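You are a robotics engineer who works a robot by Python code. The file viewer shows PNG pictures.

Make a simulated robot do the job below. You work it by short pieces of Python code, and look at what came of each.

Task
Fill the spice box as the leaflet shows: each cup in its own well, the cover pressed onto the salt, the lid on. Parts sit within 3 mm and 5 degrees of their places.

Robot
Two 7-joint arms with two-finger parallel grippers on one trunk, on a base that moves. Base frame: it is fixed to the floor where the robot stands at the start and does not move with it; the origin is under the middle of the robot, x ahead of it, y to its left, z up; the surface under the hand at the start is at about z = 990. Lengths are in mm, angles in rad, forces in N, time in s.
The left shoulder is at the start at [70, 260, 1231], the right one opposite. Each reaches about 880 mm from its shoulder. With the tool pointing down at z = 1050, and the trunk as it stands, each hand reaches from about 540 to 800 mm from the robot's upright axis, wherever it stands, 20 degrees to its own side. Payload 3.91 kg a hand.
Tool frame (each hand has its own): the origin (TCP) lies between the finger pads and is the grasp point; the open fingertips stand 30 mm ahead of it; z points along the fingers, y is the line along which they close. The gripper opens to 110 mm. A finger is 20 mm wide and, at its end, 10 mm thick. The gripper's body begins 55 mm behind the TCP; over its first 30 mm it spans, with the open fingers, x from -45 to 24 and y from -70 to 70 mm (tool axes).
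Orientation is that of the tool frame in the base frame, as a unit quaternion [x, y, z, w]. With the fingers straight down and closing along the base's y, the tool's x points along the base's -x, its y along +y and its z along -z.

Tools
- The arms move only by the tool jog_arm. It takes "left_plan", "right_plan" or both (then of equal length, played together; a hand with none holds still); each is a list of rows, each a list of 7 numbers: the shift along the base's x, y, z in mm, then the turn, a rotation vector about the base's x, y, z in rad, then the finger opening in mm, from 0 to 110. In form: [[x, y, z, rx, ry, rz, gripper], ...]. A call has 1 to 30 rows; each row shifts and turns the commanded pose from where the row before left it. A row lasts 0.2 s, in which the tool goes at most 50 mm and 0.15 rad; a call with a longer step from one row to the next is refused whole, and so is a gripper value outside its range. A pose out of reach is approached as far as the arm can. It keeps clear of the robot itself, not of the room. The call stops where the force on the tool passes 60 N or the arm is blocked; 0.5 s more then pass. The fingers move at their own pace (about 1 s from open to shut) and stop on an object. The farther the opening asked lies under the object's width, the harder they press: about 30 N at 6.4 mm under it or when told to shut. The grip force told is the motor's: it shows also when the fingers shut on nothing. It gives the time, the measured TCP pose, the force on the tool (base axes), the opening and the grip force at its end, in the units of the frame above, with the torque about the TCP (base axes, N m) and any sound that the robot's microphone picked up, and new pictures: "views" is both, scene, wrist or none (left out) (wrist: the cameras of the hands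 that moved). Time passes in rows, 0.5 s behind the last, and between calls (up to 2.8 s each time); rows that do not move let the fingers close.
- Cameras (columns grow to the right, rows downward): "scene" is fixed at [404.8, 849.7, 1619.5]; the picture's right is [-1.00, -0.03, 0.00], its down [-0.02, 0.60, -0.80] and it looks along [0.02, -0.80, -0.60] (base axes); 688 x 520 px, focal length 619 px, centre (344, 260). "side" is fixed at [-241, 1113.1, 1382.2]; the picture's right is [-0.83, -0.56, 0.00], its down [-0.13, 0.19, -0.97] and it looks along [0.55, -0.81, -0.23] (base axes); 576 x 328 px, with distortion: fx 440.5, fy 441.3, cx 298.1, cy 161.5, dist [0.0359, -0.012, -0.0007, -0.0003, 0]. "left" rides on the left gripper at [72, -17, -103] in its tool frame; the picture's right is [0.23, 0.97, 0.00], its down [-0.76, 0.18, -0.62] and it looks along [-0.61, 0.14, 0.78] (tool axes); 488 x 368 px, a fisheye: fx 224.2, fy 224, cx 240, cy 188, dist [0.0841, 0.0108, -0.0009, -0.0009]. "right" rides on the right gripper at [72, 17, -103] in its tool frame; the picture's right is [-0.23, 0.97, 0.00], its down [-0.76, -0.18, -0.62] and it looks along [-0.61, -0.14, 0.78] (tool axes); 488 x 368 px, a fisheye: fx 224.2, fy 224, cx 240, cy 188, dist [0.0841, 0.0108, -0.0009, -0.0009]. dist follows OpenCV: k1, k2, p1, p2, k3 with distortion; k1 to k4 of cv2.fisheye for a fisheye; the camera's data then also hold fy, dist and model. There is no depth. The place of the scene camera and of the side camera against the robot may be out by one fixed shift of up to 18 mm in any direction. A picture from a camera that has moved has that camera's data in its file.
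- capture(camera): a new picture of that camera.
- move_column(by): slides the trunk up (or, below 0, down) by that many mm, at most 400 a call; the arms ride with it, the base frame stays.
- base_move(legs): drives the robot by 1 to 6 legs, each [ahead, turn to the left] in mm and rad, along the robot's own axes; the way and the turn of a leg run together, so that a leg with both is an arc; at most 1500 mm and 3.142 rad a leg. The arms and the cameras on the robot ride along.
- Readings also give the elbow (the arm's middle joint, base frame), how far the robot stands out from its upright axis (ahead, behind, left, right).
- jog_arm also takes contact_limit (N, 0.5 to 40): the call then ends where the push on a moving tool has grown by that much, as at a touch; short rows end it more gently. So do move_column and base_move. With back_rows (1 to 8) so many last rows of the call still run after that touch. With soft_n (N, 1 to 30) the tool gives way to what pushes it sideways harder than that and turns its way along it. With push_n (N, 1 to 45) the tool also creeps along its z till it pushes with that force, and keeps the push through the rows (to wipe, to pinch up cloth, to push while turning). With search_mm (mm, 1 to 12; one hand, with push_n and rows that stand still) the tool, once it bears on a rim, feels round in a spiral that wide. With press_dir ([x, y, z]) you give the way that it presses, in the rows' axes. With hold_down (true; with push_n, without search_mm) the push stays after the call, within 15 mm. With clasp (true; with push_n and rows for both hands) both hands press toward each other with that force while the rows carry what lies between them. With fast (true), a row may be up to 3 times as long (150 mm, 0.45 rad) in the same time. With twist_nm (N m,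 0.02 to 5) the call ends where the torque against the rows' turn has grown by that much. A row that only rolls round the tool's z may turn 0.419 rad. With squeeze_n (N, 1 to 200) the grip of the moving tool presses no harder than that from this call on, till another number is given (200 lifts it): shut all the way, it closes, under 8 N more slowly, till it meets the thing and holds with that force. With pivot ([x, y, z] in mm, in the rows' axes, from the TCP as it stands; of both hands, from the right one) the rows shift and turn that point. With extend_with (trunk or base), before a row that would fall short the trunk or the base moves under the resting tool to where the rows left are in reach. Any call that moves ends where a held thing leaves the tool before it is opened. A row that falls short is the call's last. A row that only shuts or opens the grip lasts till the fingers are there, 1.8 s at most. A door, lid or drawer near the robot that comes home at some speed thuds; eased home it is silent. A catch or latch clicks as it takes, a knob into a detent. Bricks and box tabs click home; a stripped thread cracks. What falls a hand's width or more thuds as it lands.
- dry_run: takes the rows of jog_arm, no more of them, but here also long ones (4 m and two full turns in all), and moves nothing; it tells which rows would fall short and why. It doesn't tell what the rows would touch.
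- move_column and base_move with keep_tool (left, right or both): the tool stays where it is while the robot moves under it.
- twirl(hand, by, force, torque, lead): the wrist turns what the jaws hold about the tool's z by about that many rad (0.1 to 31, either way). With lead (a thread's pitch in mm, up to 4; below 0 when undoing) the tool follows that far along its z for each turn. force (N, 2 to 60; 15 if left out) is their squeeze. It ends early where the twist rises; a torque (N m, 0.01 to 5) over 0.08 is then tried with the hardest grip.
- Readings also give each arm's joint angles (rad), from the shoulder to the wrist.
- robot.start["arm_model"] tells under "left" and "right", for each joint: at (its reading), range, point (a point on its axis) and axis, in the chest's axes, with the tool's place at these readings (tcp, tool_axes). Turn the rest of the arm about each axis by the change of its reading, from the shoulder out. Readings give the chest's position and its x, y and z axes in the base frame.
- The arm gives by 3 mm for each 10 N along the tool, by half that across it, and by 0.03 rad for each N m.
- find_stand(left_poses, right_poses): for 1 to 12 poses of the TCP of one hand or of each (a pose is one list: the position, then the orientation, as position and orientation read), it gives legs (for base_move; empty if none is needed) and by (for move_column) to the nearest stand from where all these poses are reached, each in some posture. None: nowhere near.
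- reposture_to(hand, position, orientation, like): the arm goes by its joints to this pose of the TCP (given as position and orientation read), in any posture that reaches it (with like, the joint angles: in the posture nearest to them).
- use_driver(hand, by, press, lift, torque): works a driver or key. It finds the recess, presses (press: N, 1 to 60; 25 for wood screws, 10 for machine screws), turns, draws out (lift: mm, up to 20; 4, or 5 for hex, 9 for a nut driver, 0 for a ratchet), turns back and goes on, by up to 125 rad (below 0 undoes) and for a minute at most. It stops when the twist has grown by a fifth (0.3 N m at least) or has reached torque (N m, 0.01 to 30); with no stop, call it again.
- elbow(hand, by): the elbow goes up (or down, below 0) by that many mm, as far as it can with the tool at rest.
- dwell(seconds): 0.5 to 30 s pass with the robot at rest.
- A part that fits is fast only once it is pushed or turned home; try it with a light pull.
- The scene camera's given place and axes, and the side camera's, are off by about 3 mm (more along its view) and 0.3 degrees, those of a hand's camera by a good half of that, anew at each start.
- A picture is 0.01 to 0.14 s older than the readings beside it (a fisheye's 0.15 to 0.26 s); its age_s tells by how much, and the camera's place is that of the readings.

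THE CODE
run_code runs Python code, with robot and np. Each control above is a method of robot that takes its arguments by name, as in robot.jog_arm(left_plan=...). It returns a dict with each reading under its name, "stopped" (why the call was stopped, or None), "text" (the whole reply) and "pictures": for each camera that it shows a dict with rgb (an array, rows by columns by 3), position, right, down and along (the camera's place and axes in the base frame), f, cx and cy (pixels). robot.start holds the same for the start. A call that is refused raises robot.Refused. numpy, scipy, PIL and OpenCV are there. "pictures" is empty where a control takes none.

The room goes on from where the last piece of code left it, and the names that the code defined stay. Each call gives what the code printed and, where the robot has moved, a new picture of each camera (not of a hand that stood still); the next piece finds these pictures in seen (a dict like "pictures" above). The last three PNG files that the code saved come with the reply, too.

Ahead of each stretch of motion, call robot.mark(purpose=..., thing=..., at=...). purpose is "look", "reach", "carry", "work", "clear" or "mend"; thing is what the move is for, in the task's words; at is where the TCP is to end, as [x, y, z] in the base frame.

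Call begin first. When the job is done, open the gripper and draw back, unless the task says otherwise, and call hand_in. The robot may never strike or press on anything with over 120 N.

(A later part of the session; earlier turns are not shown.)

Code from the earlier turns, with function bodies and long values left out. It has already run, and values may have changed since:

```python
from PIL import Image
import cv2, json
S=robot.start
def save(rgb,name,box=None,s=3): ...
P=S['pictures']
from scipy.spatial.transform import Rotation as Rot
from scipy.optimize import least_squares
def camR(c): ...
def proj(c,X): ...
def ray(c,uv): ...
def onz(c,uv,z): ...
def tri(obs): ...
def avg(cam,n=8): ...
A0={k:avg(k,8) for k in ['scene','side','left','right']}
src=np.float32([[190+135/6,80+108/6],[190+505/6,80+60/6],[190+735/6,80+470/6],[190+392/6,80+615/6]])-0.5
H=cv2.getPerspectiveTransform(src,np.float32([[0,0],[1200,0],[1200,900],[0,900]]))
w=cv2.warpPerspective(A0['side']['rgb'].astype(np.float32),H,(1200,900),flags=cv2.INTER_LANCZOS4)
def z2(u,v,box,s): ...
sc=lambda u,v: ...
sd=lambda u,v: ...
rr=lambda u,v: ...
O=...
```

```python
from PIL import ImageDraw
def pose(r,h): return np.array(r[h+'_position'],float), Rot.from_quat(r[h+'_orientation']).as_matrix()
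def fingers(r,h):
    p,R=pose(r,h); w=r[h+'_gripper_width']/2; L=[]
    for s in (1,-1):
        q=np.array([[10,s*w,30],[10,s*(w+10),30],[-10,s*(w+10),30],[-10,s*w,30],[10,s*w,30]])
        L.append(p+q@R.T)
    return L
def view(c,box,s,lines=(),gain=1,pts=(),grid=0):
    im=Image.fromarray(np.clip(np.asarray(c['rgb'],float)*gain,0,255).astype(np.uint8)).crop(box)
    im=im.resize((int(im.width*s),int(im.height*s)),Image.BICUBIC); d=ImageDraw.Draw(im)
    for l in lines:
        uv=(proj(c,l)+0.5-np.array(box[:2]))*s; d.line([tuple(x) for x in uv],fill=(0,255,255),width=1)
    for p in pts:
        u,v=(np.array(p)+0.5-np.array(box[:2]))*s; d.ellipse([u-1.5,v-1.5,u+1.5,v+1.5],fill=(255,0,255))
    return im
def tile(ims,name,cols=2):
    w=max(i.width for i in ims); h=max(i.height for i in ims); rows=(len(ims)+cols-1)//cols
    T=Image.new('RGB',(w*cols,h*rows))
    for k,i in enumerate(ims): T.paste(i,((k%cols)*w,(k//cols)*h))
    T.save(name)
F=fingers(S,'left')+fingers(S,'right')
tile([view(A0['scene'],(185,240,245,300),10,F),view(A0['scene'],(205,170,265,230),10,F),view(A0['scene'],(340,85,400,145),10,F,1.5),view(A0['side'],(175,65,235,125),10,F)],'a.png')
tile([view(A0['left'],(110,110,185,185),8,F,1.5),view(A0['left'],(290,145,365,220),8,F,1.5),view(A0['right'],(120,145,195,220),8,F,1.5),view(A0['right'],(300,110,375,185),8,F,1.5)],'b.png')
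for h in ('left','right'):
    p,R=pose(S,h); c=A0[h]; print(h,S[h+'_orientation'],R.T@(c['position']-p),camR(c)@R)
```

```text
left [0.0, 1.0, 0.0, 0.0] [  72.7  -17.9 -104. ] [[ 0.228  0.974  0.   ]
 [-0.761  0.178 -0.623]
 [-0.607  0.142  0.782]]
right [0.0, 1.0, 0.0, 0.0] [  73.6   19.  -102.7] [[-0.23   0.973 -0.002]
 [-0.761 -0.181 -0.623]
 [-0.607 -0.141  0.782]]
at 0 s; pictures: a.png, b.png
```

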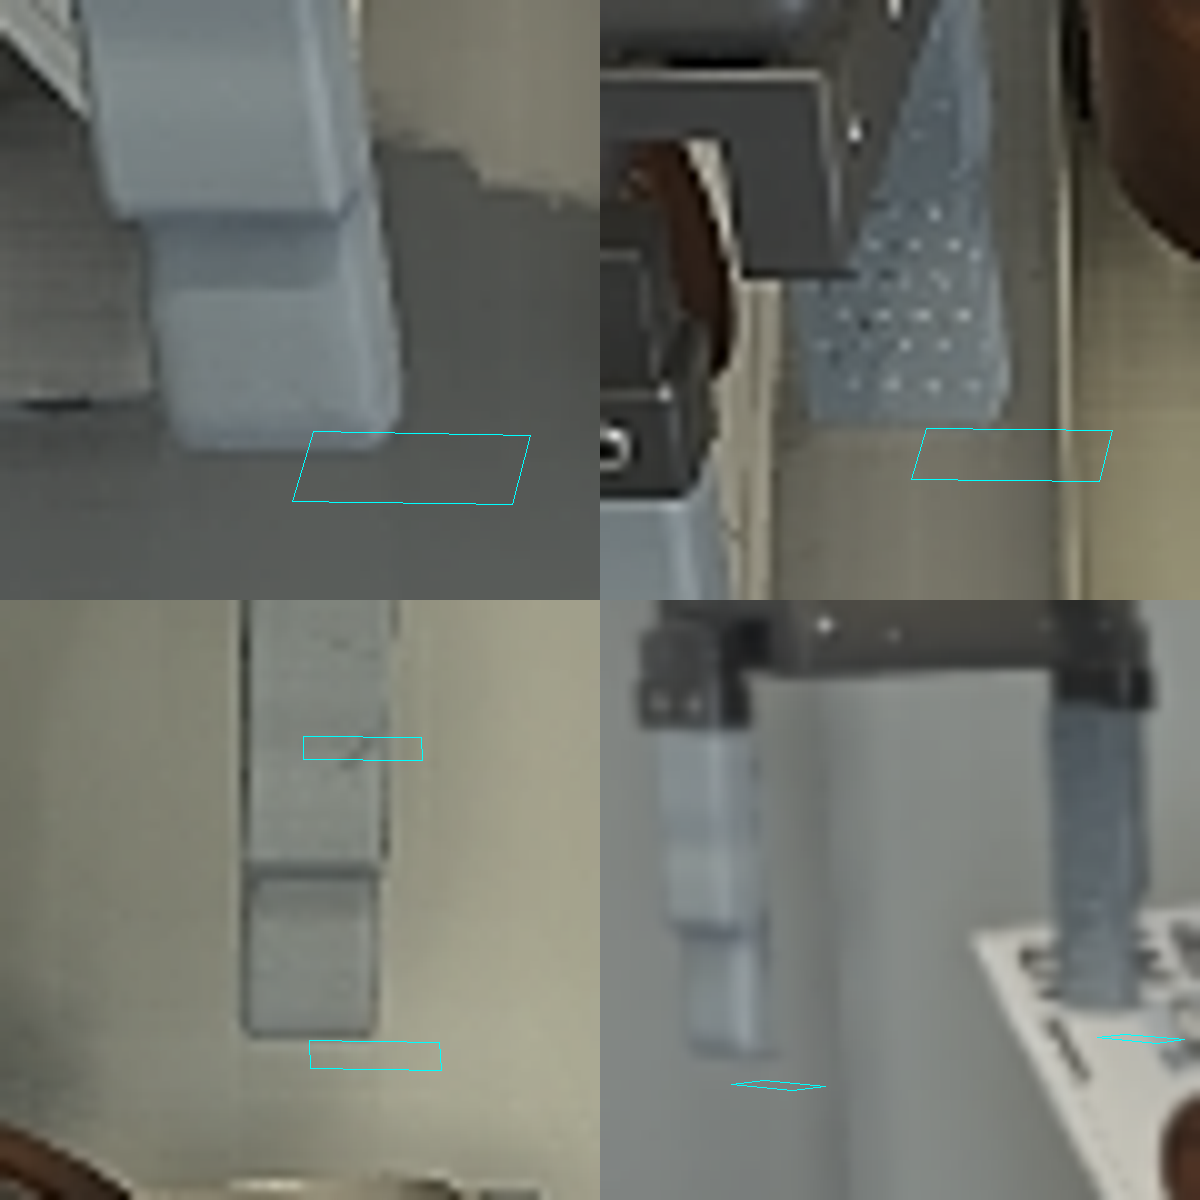

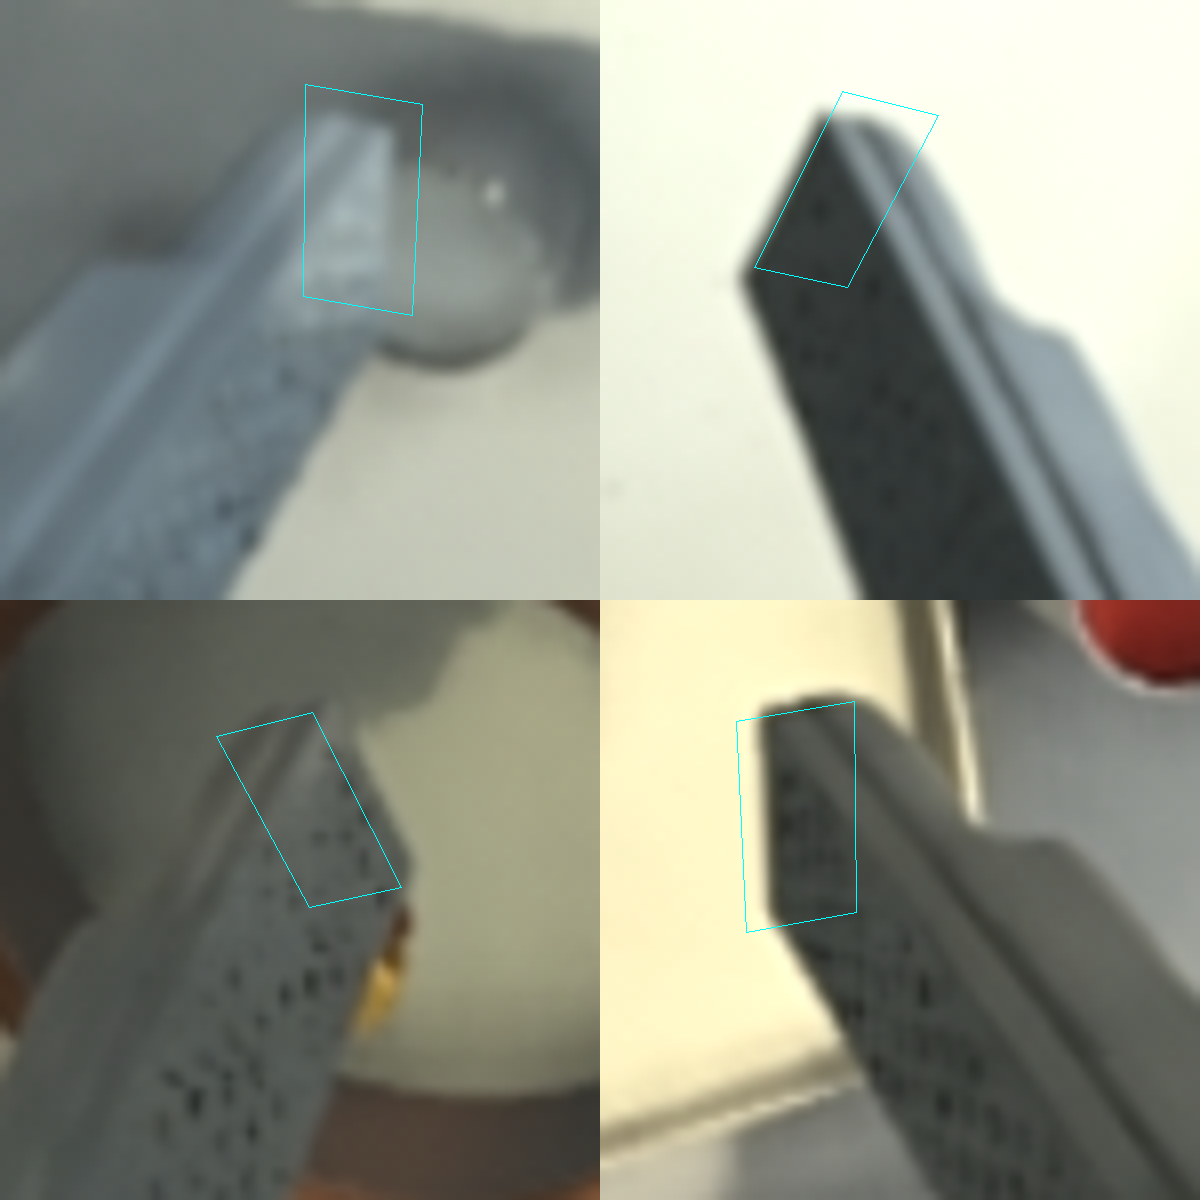

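```python
PAR={}; PRI={}
def addp(k,v,s): 
    PAR[k]=np.atleast_1d(np.array(v,float)); PRI[k]=(PAR[k].copy(),np.ones_like(PAR[k])*np.array(s,float))
addp('shift',[0,0,0],12)
for k in('scene','side'): addp(k,np.zeros(6),[2,2,4,.004,.004,.004])
for k in('left','right'): addp(k,np.zeros(6),[1.2,1.2,2,.0025,.0025,.0025])
def cor(c,name,Q=None):
    Q=Q or PAR; d=Q[name]; R=camR(c); o=dict(c)
    o['position']=np.array(c['position'])+d[:3]@R+(Q['shift'] if name in('scene','side') else 0)
    R2=Rot.from_rotvec(d[3:]).as_matrix()@R; o['right'],o['down'],o['along']=R2; return o
OBS={}
def ob(key,c,name,fn,uv,sig,n=None): OBS[key]=({a:b for a,b in c.items() if a!='rgb'},name,fn,np.array(uv,float),sig,n)
def res1(o,Q):
    c,name,fn,uv,sig,n=o; e=proj(cor(c,name,Q),fn(Q))-uv
    return ((e*n).sum(-1) if n is not None else e).ravel()
def solve(free=None,keys=None,show=True):
    ks=free or list(PAR); x0=np.concatenate([PAR[k] for k in ks]); idx=np.cumsum([0]+[len(PAR[k]) for k in ks]); keys=keys or list(OBS)
    def un(x):
        Q=dict(PAR); Q.update({k:x[idx[i]:idx[i+1]] for i,k in enumerate(ks)}); return Q
    def f(x):
        Q=un(x); r=[(Q[k]-PRI[k][0])/PRI[k][1] for k in ks]
        for k in keys:
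            o=OBS[k]; e=res1(o,Q)
            if o[5] is not None: e=np.sign(e)*0.5*np.sqrt(np.log1p((e/0.5)**2))
            r.append(e/o[4])
        return np.concatenate(r)
    s=least_squares(f,x0,x_scale=np.concatenate([np.minimum(PRI[k][1],3) for k in ks]),max_nfev=40); PAR.update(un(s.x))
    sd_=np.sqrt(np.diag(np.linalg.inv(s.jac.T@s.jac)))
    if show:
        for i,k in enumerate(ks):
            if show is True or k in show: print(k,np.round(PAR[k],4),'+-',np.round(sd_[idx[i]:idx[i+1]],3))
        print('cost',s.cost)
CUPS=['salt','yellow','green','red','brown','black','pink']; ontray={'yellow','green','black'}
addp('tab',990,10); addp('tray',3,3); addp('cup',[27,45],5)
for k in CUPS:
    X=tri([(A0[c],uv) for c,uv in O[k].items()])[0]; addp(k,X[:2],50)
    for c,uv in O[k].items():
        ob((k,c,0),A0[c],c,(lambda Q,k=k:np.r_[Q[k],Q['tab'][0]+Q['cup'][1]+(Q['tray'][0] if k in ontray else 0)]),uv,0.4)
for k in['coverknob','lidknob']:
    addp(k,tri([(A0[c],uv) for c,uv in O[k].items()])[0],50)
    for c,uv in O[k].items(): ob((k,c,0),A0[c],c,(lambda Q,k=k:Q[k]),uv,0.6)
def tp(r,h,q):
    p,R=pose(r,h); X=p+R@np.array(q,float); return lambda Q:X
ob('f1',A0['scene'],'scene',tp(S,'left',[0,64.3,29.6]),z2(284,450,(185,240),10),.6)
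ob('f2',A0['scene'],'scene',tp(S,'left',[0,-55,30]),z2(905-600,426,(205,170),10),.6)
ob('f3',A0['scene'],'scene',tp(S,'right',[0,64.3,29.8]),z2(309,1037-600,(340,85),10),.5)
ob('f4',A0['side'],'side',tp(S,'left',[0,60,30]),z2(731-600,1053-600,(175,65),10),.5)
ob('f5',A0['side'],'side',tp(S,'left',[0,-60,30]),z2(1100-600,1007-600,(175,65),10),.5)
ob('f6',A0['left'],'left',tp(S,'left',[0,-55,30]),z2(391,228,(110,110),8),.6)
ob('f7',A0['left'],'left',tp(S,'left',[0,55,30]),z2(780-600,194,(290,145),8),.5)
ob('f8',A0['right'],'right',tp(S,'right',[0,-55,30]),z2(378,784-600,(120,145),8),.6)
ob('f9',A0['right'],'right',tp(S,'right',[0,55,30]),z2(764-600,812-600,(300,110),8),.5)
addp('box',[343,318,0],[50,50,3]); addp('bx',[30,62,28,15],[10,10,5,10]) # top h, pitch, well r, depth
def well(Q,i,key='box'):
    b=Q[key]; z=Q['tab'][0]+Q['bx'][0]
    if i==6: return np.r_[b[:2],z]
    a=b[2]+i*np.pi/3; return np.r_[b[:2]+Q['bx'][1]*np.array([np.cos(a),np.sin(a)]),z]
W0=[(325,520),(585,735),(943,670),(1008,404),(753,217),(428,272),(672,462)]
for i,w in enumerate(W0): ob(('w',i,'scene'),A0['scene'],'scene',(lambda Q,i=i:well(Q,i)),z2(*w,(300,320),7),.4)
for i,w in enumerate([(386,783),(399,836),(556,859),(689,821),(657,767),(513,747),(533,802)]): ob(('w',i,'side'),A0['side'],'side',(lambda Q,i=i:well(Q,i)),sd(*w),.5)
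addp('mat',[600,430],50)
ob('m1',A0['left'],'left',lambda Q:np.r_[Q['mat'],Q['tab']+2],z2(1096,560,(60,0),5),.8)
ob('m2',A0['scene'],'scene',lambda Q:np.r_[Q['mat'],Q['tab']+2],[199,481],1.2)
solve()
for k,o in OBS.items(): print(k,np.round(res1(o,PAR),1),end='; ')
```

```text
shift [-8.634 -0.054 -3.938] +- [2.439 2.733 2.621]
scene [-0.351  0.035  1.264  0.001 -0.003  0.004] +- [1.826 1.723 2.96  0.002 0.002 0.002]
side [ 0.369  0.011 -2.116  0.004 -0.004 -0.001] +- [1.79  1.789 2.942 0.002 0.002 0.002]
left [ 1.699 -1.006  0.247 -0.001 -0.001 -0.   ] +- [0.473 0.44  0.741 0.002 0.002 0.002]
right [-1.751  1.549 -0.395  0.001  0.001 -0.   ] +- [0.462 0.428 0.688 0.002 0.002 0.002]
tab [988.959] +- [2.491]
tray [4.557] +- [0.658]
cup [27.    42.745] +- [5.    2.331]
salt [660.087 241.742] +- [1.157 1.214]
yellow [ 343.313 -154.499] +- [0.653 0.824]
green [332.265 -18.382] +- [0.6   0.655]
red [433.699 106.411] +- [0.63  0.815]
brown [713.981 161.022] +- [1.396 1.429]
black [419.621 -63.729] +- [0.679 0.705]
pink [307.921  84.076] +- [0.629 0.77 ]
coverknob [ 346.053 -244.721 1011.872] +- [0.937 1.894 2.152]
lidknob [ 496.142 -249.591 1067.817] +- [1.644 5.156 2.706]
box [341.754 318.103   0.245] +- [0.699 1.19  0.004]
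bx [30.226 63.945 28.    15.   ] +- [ 2.558  0.272  5.    10.   ]
mat [568.384 442.31 ] +- [1.311 1.343]
cost 19.154668866461936
('salt', 'scene', 0) [ 0. -0.]; ('salt', 'side', 0) [-0.1 -0.1]; ('yellow', 'scene', 0) [0.2 0.2]; ('yellow', 'side', 0) [-0.1  0.2]; ('yellow', 'right', 0) [-0.1  0.2]; ('green', 'scene', 0) [ 0.  -0.5]; ('green', 'side', 0) [ 0.2 -0.3]; ('green', 'right', 0) [0.3 0. ]; ('red', 'scene', 0) [0.1 0.3]; ('red', 'side', 0) [0.2 0.2]; ('red', 'right', 0) [-0.2  0.3]; ('brown', 'scene', 0) [-0. -0.]; ('brown', 'side', 0) [0.1 0.3]; ('black', 'scene', 0) [0.1 0.4]; ('black', 'side', 0) [0.2 0.4]; ('black', 'right', 0) [-0.1  0.3]; ('pink', 'scene', 0) [-0.5 -0.3]; ('pink', 'side', 0) [-0.  -0.3]; ('pink', 'right', 0) [ 0.2 -0.5]; ('coverknob', 'scene', 0) [0.1 0.1]; ('coverknob', 'right', 0) [-0.2 -0.1]; ('coverknob', 'side', 0) [-0.5 -0. ]; ('lidknob', 'scene', 0) [-0.1  0.2]; ('lidknob', 'side', 0) [ 0.2 -0.3]; f1 [-0.1 -0.3]; f2 [-0.1  0.7]; f3 [ 0.  -0.4]; f4 [ 0.2 -0.4]; f5 [-0.3 -0.3]; f6 [ 0.2 -0.2]; f7 [0.1 0. ]; f8 [ 0. -0.]; f9 [-0.3 -0. ]; ('w', 0, 'scene') [ 0.3 -0.1]; ('w', 1, 'scene') [-0.2  0.1]; ('w', 2, 'scene') [0.1 0.1]; ('w', 3, 'scene') [ 0.1 -0. ]; ('w', 4, 'scene') [-0.2  0.1]; ('w', 5, 'scene') [-0.1 -0.3]; ('w', 6, 'scene') [ 0.1 -0.2]; ('w', 0, 'side') [ 0.1 -0.1]; ('w', 1, 'side') [0.2 0.4]; ('w', 2, 'side') [-0.  0.]; ('w', 3, 'side') [-0.6 -0.1]; ('w', 4, 'side') [-0.1 -0.1]; ('w', 5, 'side') [-0.   0.4]; ('w', 6, 'side') [ 0.  -0.2]; m1 [-0.1 -0.1]; m2 [-0.2  0.1];
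at 0 s; pictures: none, as the robot has not moved
```

```python
def circ(c,r,a=None):
    if a is None: a=np.linspace(0,2*np.pi,73)
    return np.asarray(c,float)+r*np.stack([np.cos(a),np.sin(a),0*a],-1)
C0={k:cor(A0[k],k) for k in A0}
T=PAR['tab'][0]
L=[]
for k in CUPS:
    z=T+(PAR['tray'][0] if k in ontray else 0)
    L+=[circ(np.r_[PAR[k],z+PAR['cup'][1]],28),circ(np.r_[PAR[k],z],28)]
for i in range(7): L+=[circ(well(PAR,i),29.5),circ(well(PAR,i)-[0,0,18],29)]
b=well(PAR,6); L+=[circ(b,97),circ(b-[0,0,5],105),circ(np.r_[b[:2],T],105)]
lk=PAR['lidknob']; ck=PAR['coverknob']; Tt=T+PAR['tray'][0]
L+=[circ(lk,14),circ(np.r_[lk[:2],Tt],105),circ(np.r_[lk[:2],Tt+55],105),circ(ck,8),circ(np.r_[ck[:2],Tt+8],30)]
view(C0['scene'],(240,120,440,310),6,L).save('a.png')
view(C0['scene'],(300,320,490,480),7,L).save('b.png')
tile([view(C0['side'],(190,140,400,250),6,L),view(C0['right'],(90,50,300,160),6,L)],'c.png',1)
```

```text
at 0 s; pictures: a.png, b.png, c.png
```

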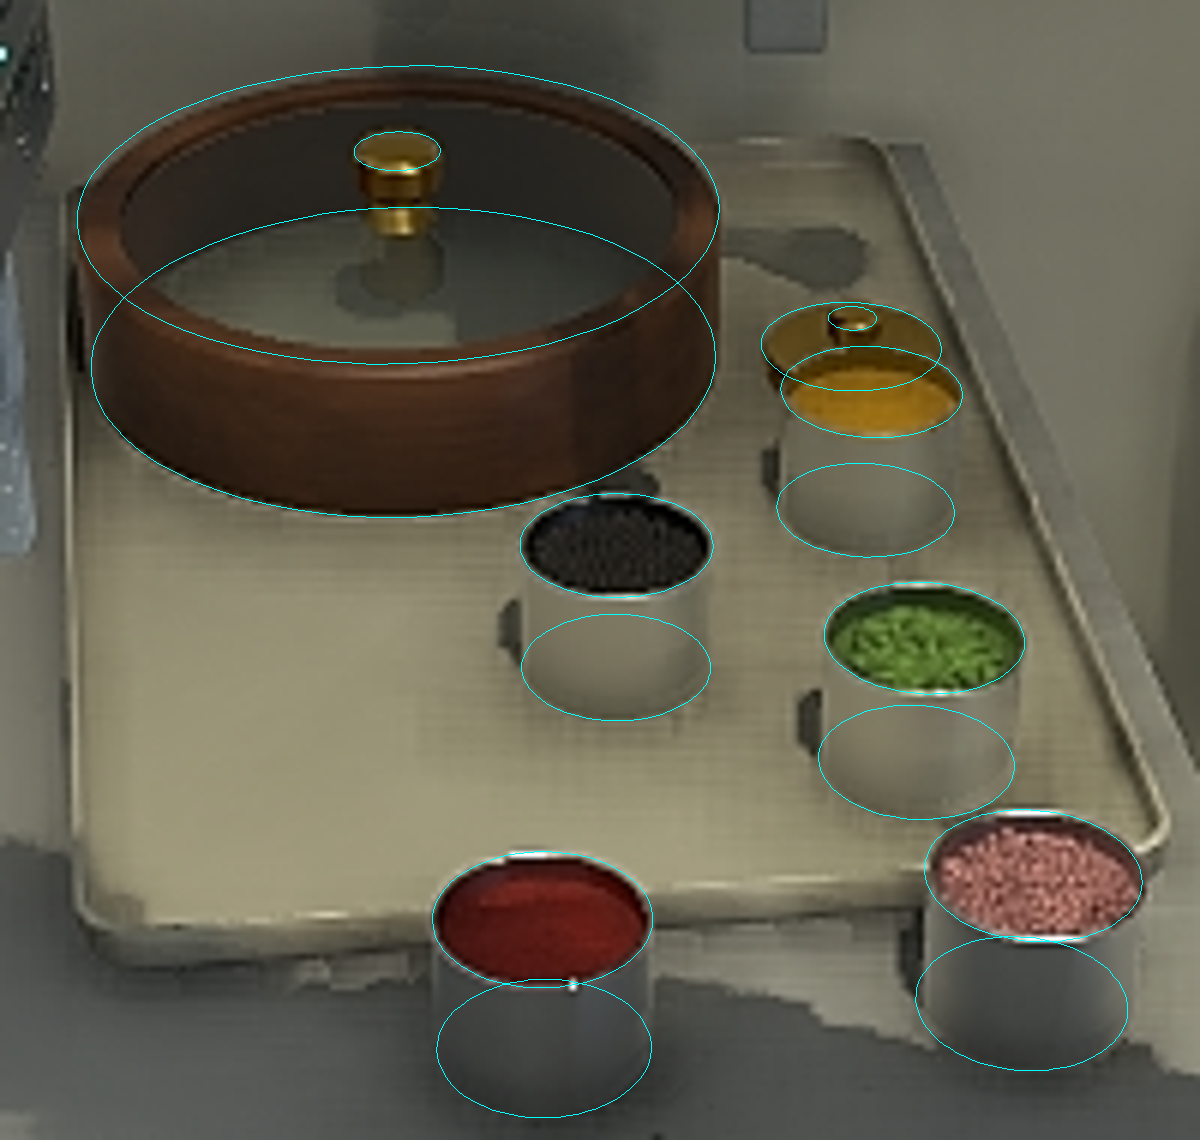

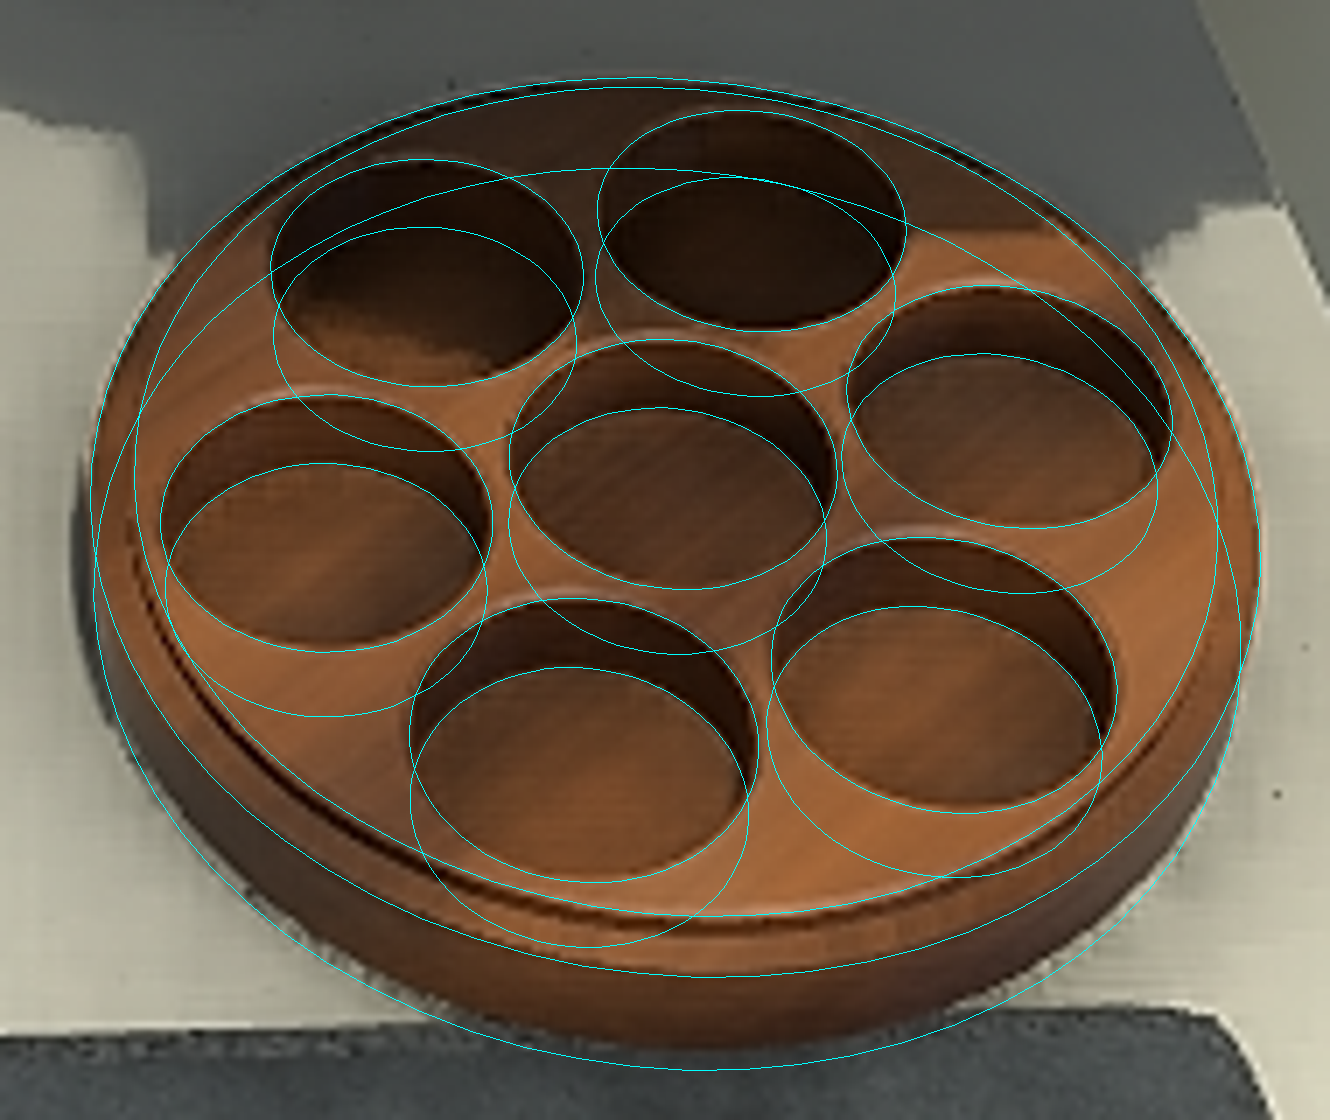

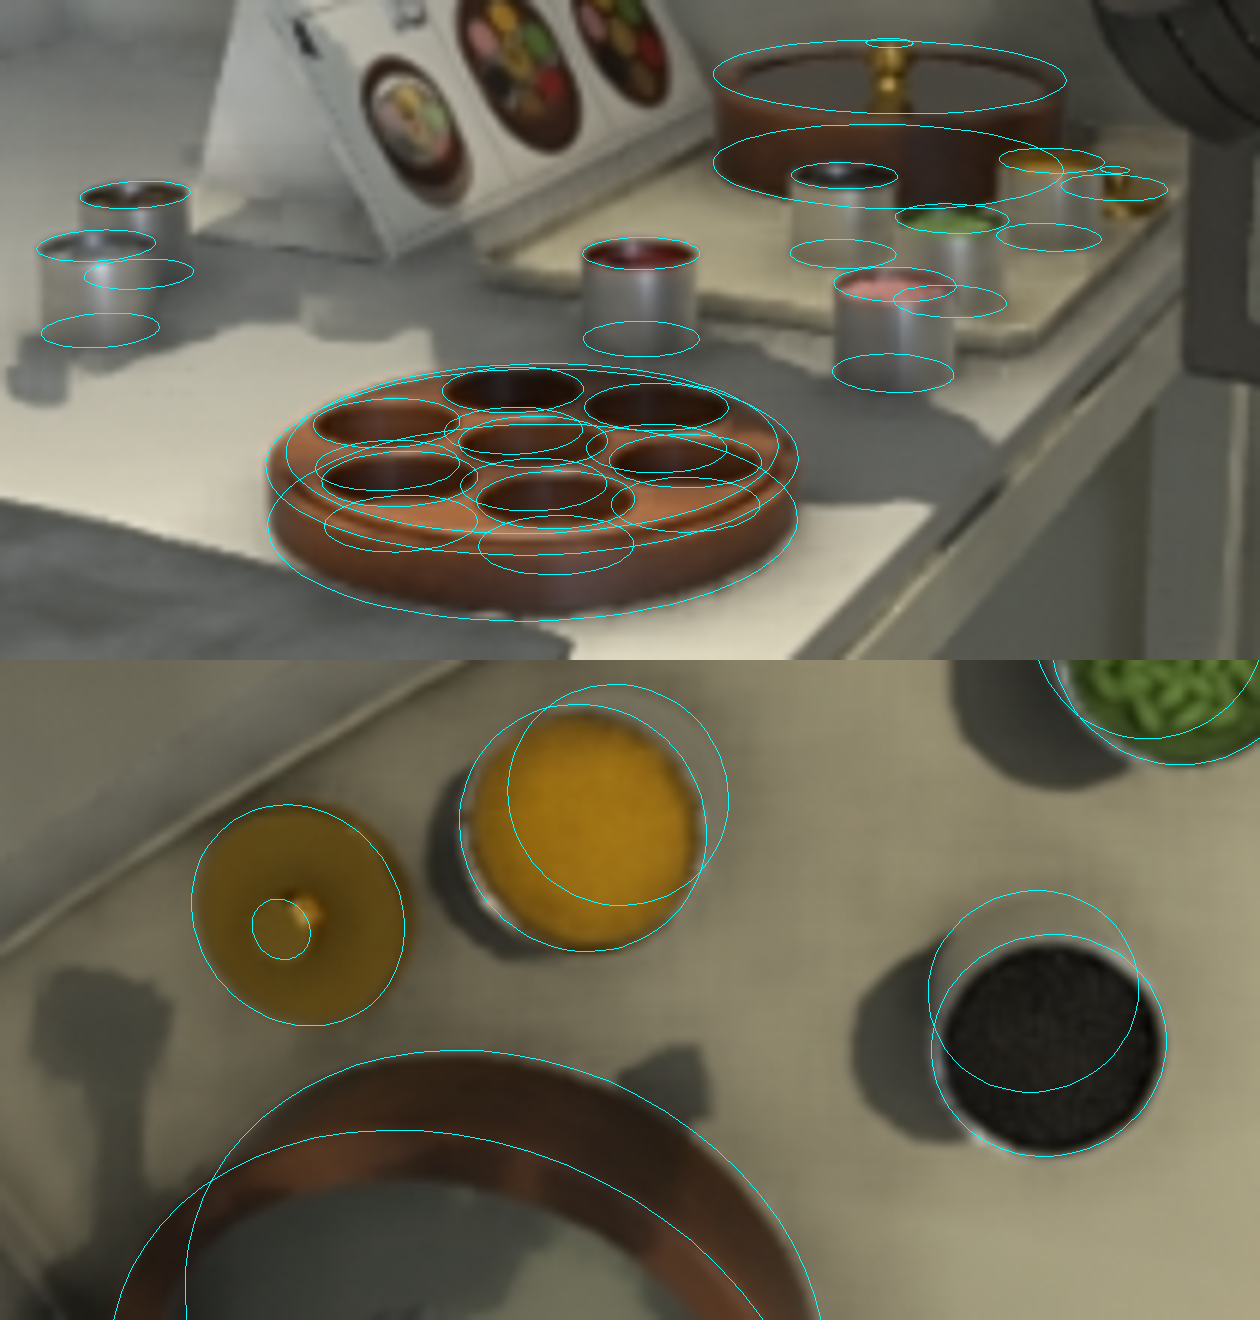

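```python
R0=np.diag([-1.,1,-1])
def Ry(deg): return Rot.from_euler('z',deg,degrees=True).as_matrix()@R0
def PZ(p,deg): return [float(x) for x in p]+[float(x) for x in Rot.from_matrix(Ry(deg)).as_quat()]
def fs(**k):
    try:
        r=robot.find_stand(**k); return r['text'] if r else r
    except Exception as e: return repr(e)
bx=PAR['box'][:2]
print(fs(left_poses=[PZ([*bx,1055],0)]))
print(fs(left_poses=[PZ([*bx,1055],0),PZ([660,242,1045],0),PZ([714,161,1045],0)]))
print(fs(left_poses=[PZ([*bx,1055],0),PZ([660,242,1045],0),PZ([714,161,1045],0),PZ([346,-245,1030],-60),PZ([496,-250,1075],-45)]))
print(fs(right_poses=[PZ([*bx,1055],45),PZ([346,-245,1030],0),PZ([496,-250,1075],0)]))
print(fs(right_poses=[PZ([*bx,1055],45),PZ([346,-245,1030],0),PZ([496,-250,1075],0)],left_poses=[PZ([*bx,1055],0),PZ([660,242,1045],0),PZ([714,161,1045],0)]))
AM=S['arm_model']
def rv(ax,a):
    K=np.array([[0,-ax[2],ax[1]],[ax[2],0,-ax[0]],[-ax[1],ax[0],0]]); return np.eye(3)+np.sin(a)*K+(1-np.cos(a))*K@K
AMn={h:{k:np.array(v,float) for k,v in AM[h].items()} for h in AM}
def fk(h,q):
    m=AMn[h]; R=np.eye(3); t=np.zeros(3); pts=[]; axs=[]
    for i in range(7):
        ax=m['axis'][i]/np.linalg.norm(m['axis'][i]); p=m['point'][i]
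        pts.append(R@p+t); axs.append(R@ax)
        Ri=rv(ax,q[i]-m['at'][i]); t=R@(p-Ri@p)+t; R=R@Ri
    return R@m['tcp']+t,R@m['tool_axes'].T,np.array(pts),np.array(axs)
for h in AM:
    print(h,fk(h,np.zeros(7)))
    print(np.linalg.norm(np.diff(AMn[h]['point'],axis=0),axis=1))
save(A0['side']['rgb'],'a.png',s=2.3)
save(A0['scene']['rgb'],'b.png',s=2)
```

```text
legs: [[-75.0, 0.0]]
by: 0.0
legs: [[0.0, -0.524]]
by: -200.0
legs: [[0.0, -1.571], [75.0, 0.0], [0.0, 1.047]]
by: -200.0
legs: [[0.0, -0.785], [-106.1, 0.0], [0.0, 1.047]]
by: 0.0
legs: None
by: None
left (array([  69.872,  260.26 , -877.883]), array([[-1.,  0.,  0.],
       [ 0.,  1.,  0.],
       [-0.,  0., -1.]]), array([[  69.8  ,  187.7  ,    0.1  ],
       [  69.796,  260.   ,    0.113],
       [  69.802,  260.09 , -113.453],
       [ 100.858,  260.156, -378.249],
       [  69.817,  260.237, -610.34 ],
       [  69.855,  260.251, -687.883],
       [  69.875,  260.253, -742.883]]), array([[ 0., -1., -0.],
       [ 1.,  0.,  0.],
       [-0., -0.,  1.],
       [-0., -1., -0.],
       [ 1., -0.,  0.],
       [-0., -1., -0.],
       [-0., -0.,  1.]]))
[ 72.3   113.567 266.611 234.158  77.543  55.   ]
right (array([  70.022, -260.204, -877.951]), array([[-1., -0.,  0.],
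       [-0.,  1.,  0.],
       [-0.,  0., -1.]]), array([[  69.8  , -187.9  ,    0.1  ],
       [  69.805, -260.3  ,    0.088],
       [  69.813, -260.2  , -113.422],
       [ 100.815, -260.172, -378.329],
       [  69.99 , -260.121, -610.437],
       [  69.942, -260.089, -687.951],
       [  69.937, -260.151, -742.951]]), array([[ 0., -1., -0.],
       [-1.,  0., -0.],
       [ 0.,  0., -1.],
       [ 0., -1., -0.],
       [-1., -0., -0.],
       [-0., -1., -0.],
       [ 0.,  0., -1.]]))
[ 72.4   113.51  266.715 234.145  77.514  55.   ]
at 0 s; pictures: scene, side, a.png, b.png
```

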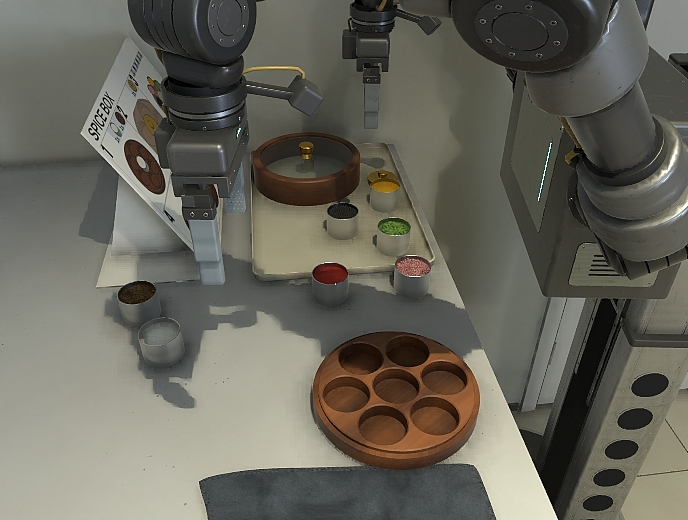

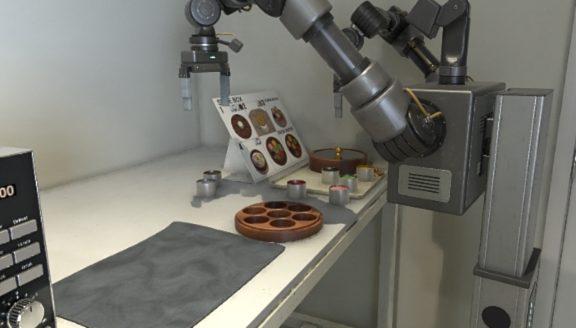

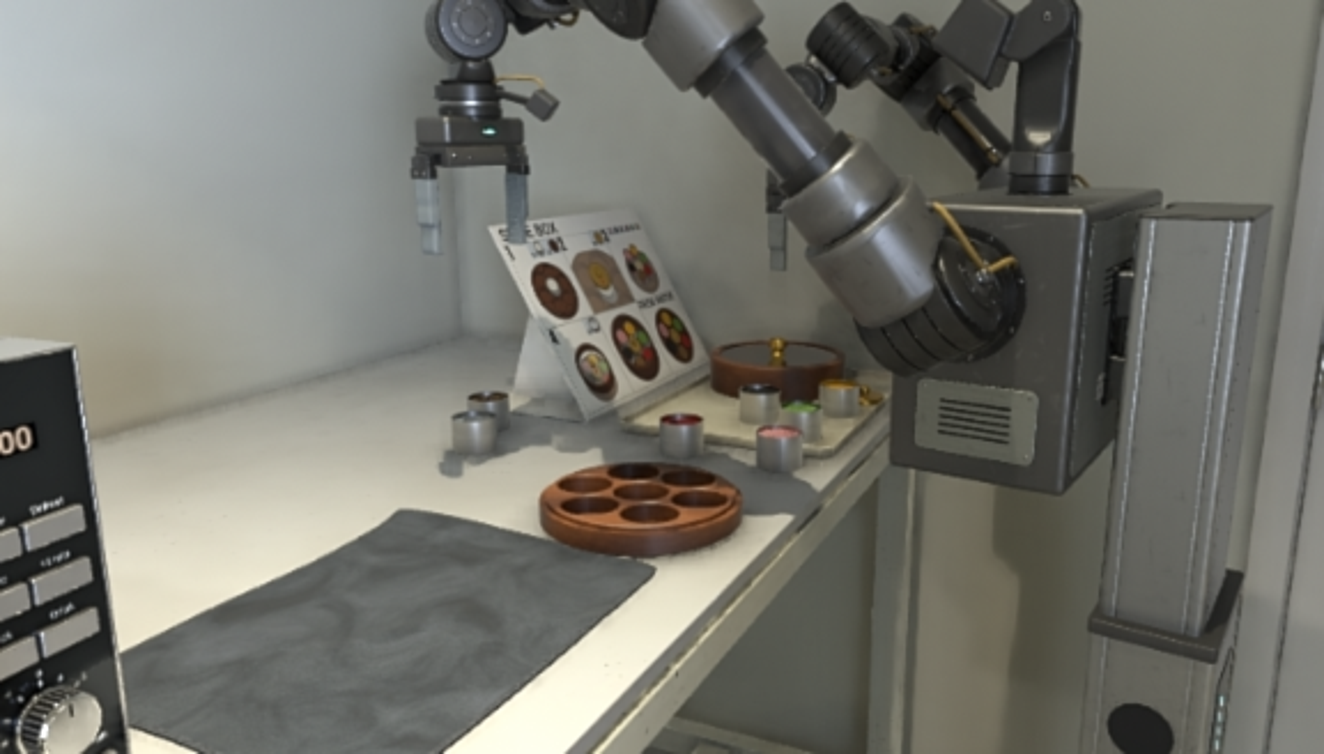

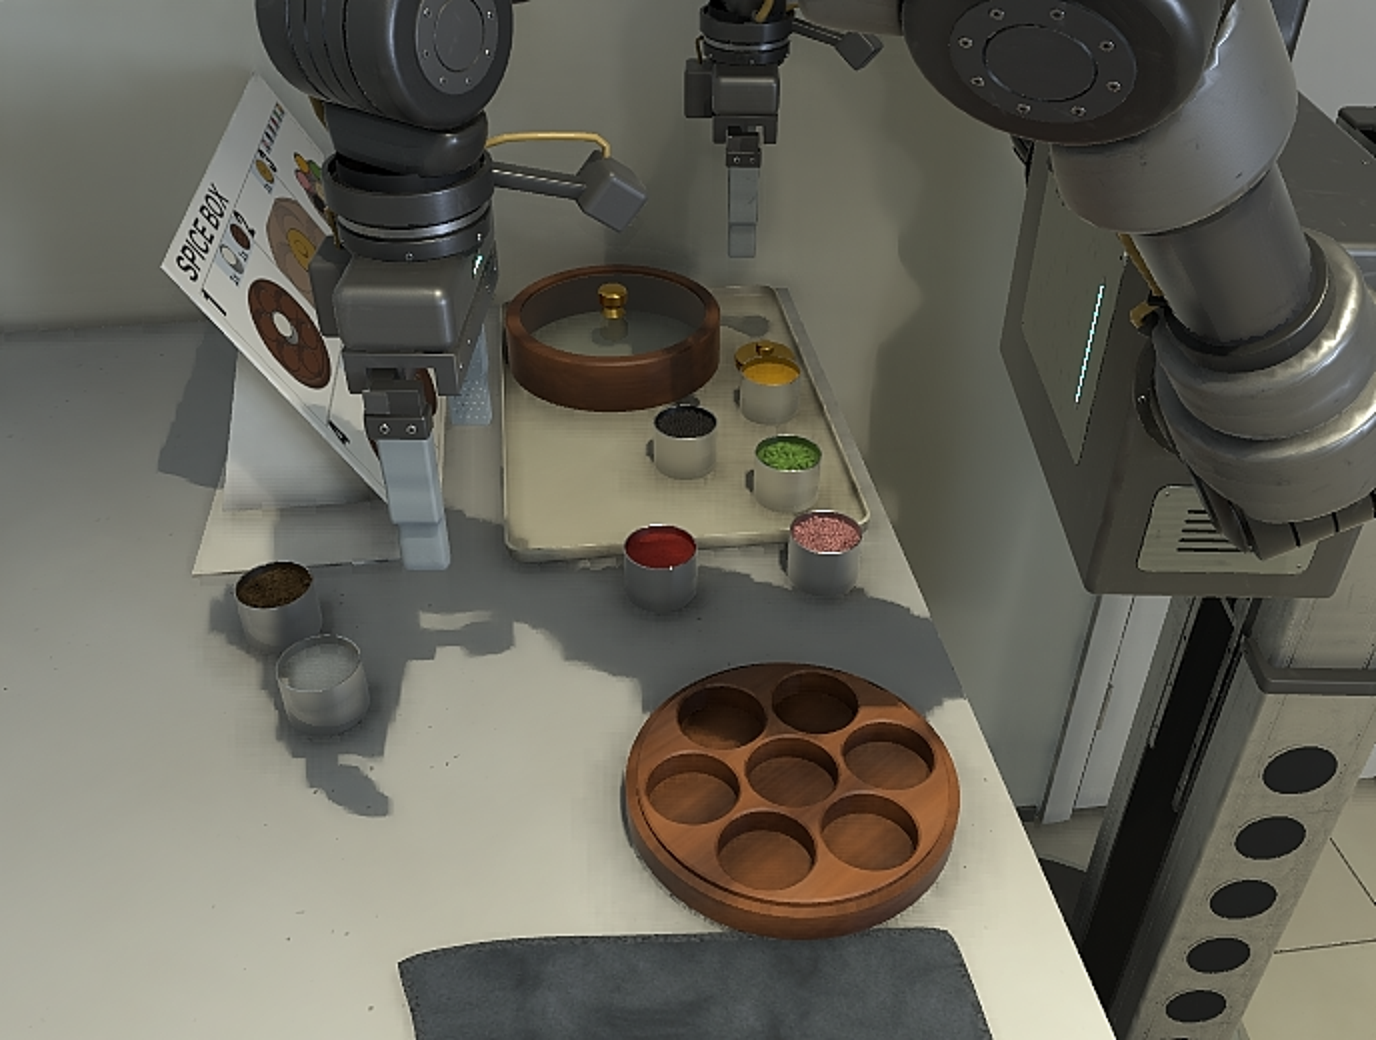

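```python
s2=lambda u,v:z2(u,v,(0,0),2); s23=lambda u,v:z2(u,v,(0,0),2.3)
print('table',onz(C0['scene'],[s2(786,289),s2(1112,1036),s2(0,338),s2(195,573),s2(512,560)],T))
print('wall floor',onz(C0['scene'],[s2(1045,822),s2(1375,805),s2(1020,820)],0))
print('leaf',tri([(C0['scene'],s2(161,266)),(C0['side'],s23(488,227)),(C0['left'],z2(208,993,(0,60),5))]),tri([(C0['scene'],s2(255,73)),(C0['side'],s23(632,207))]),onz(C0['left'],z2(450,213,(0,60),5),T))
print('chest',tri([(C0['scene'],s2(1085,592)),(C0['side'],s23(890,465))]))
def rows_to(p0,R0_,p1,R1,g,n):
    d=(np.array(p1)-p0)/n; w=Rot.from_matrix(R1@R0_.T).as_rotvec()/n
    return [[*map(float,d),*map(float,w),float(g)] for i in range(n)]
p,R=pose(S,'left')
pl=rows_to(p,R,[660,242,1045],Ry(-56),80,1)+rows_to([660,242,1045],R,[660,242,1100],R,80,1)+rows_to([660,242,1100],R,[342,318,1100],R,80,4)+[[0,0,-45,0,0,0,80]]
r=robot.dry_run(left_plan=pl); print({k:v for k,v in r.items()})
def ikall(h,p,R,n=60,seed=0):
    m=AMn[h]; rg=m['range']; rs=np.random.RandomState(seed); out=[]
    for i in range(n):
        q=rs.uniform(rg[:,0],rg[:,1]); q,e=ik(h,p,R,q)
        if e<0.5: out.append(q)
    return out
def ik(h,p,R,q,it=60):
    rg=AMn[h]['range']; q=np.array(q,float); lo=rg[:,0]+.006; hi=rg[:,1]-.006
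    for k in range(it):
        t,Rr,pts,axs=fk(h,q); w=Rot.from_matrix(R@Rr.T).as_rotvec(); e=np.r_[(p-t)/300,w]
        if np.linalg.norm(e)<2e-4: break
        J=np.r_[np.cross(axs,t-pts).T/300,axs.T]; act=np.ones(7)
        for _ in range(3):
            Ja=J*act; dq=Ja.T@np.linalg.solve(Ja@Ja.T+1e-4*np.eye(6),e)
            bad=((q<=lo)&(dq<0))|((q>=hi)&(dq>0))
            if not bad.any(): break
            act[bad]=0
        dq*=min(1,.4/(np.abs(dq).max()+1e-9)); q=np.clip(q+dq,lo,hi)
    return q,np.linalg.norm(e)*300
for dz in (0,-80,-120,-160,120):
    sol=ikall('left',np.array([342,318,1055-1231-dz]),Ry(-60),40)
    print(dz,len(sol))
    for q in sorted(sol,key=lambda q:-fk('left',q)[2][3][2])[:4]: print('   ',q,fk('left',q)[2][3])
```

```text
table [[ 316.637 -418.273  988.959]
 [ 173.323  474.217  988.959]
 [1138.329 -276.209  988.959]
 [ 804.394   98.348  988.959]
 [ 555.56    74.017  988.959]]
wall floor [[-162.631 -493.617    0.   ]
 [-721.182 -545.707    0.   ]
 [-122.303 -496.567    0.   ]]
leaf (array([ 764.447,   98.698, 1252.545]), [array([0.2, 0.9]), array([-0.3, -0.1]), array([-0.8,  0. ])]) (array([ 829.465, -317.922, 1252.057]), [array([ 0.2, -0.5]), array([-0.1,  0.2])]) [618.839  70.604 988.959]
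chest (array([ 130.622,  171.278, 1047.223]), [array([-0.5,  0.8]), array([ 0.4, -0.4])])
{'stopped': None, 'text': 'left hand would fall short: row 7 (row 7: joint 3, 4 at its end (1 is at the shoulder); short by 35.0 mm and 0.017 rad; the last pose is in reach with the trunk moved by -50.0 mm; with extend_with the robot looks for a place from which the rows are in reach)', 'left hand would fall short': 'row 7 (row 7: joint 3, 4 at its end (1 is at the shoulder); short by 35.0 mm and 0.017 rad; the last pose is in reach with the trunk moved by -50.0 mm; with extend_with the robot looks for a place from which the rows are in reach)', 'pictures': {}}
0 0
-80 13
    [ 2.783 -0.269  2.56   2.47   0.462  0.454  1.812] [223.822 176.057 336.786]
    [ 2.782 -0.269  2.559  2.47   0.463  0.454  1.812] [223.944 175.812 336.669]
    [ 2.741 -0.326  2.474  2.472  0.556  0.46   1.798] [234.476 157.148 326.337]
    [ 2.721 -0.35   2.436  2.473  0.597  0.463  1.792] [239.352 149.384 321.26 ]
-120 13
    [ 2.89  -0.288  2.555  2.419  0.463  0.61   1.834] [186.162 169.168 349.866]
    [ 2.89  -0.288  2.555  2.419  0.464  0.61   1.834] [186.193 169.116 349.843]
    [ 2.89  -0.289  2.553  2.419  0.465  0.611  1.834] [186.354 168.834 349.715]
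    [ 2.819 -0.378  2.412  2.421  0.618  0.617  1.818] [205.762 139.616 333.491]
-160 13
    [ 2.944 -0.35   2.472  2.353  0.563  0.764  1.86 ] [164.815 148.284 350.27 ]
    [ 2.918 -0.38   2.421  2.354  0.618  0.765  1.858] [172.269 138.672 344.929]
    [ 2.903 -0.395  2.394  2.354  0.647  0.765  1.857] [176.326 133.893 341.973]
    [ 2.903 -0.395  2.394  2.354  0.648  0.765  1.857] [176.428 133.767 341.894]
120 20
    [ 2.085 -0.21   2.56   2.459  0.617 -0.219  1.797] [407.85  197.834 161.289]
    [ 2.085 -0.211  2.559  2.459  0.617 -0.219  1.797] [407.875 197.667 161.173]
    [ 2.085 -0.211  2.559  2.459  0.618 -0.219  1.797] [407.878 197.64  161.155]
    [ 2.084 -0.211  2.558  2.459  0.618 -0.219  1.797] [407.894 197.53  161.078]
at 0 s; pictures: scene, side
```

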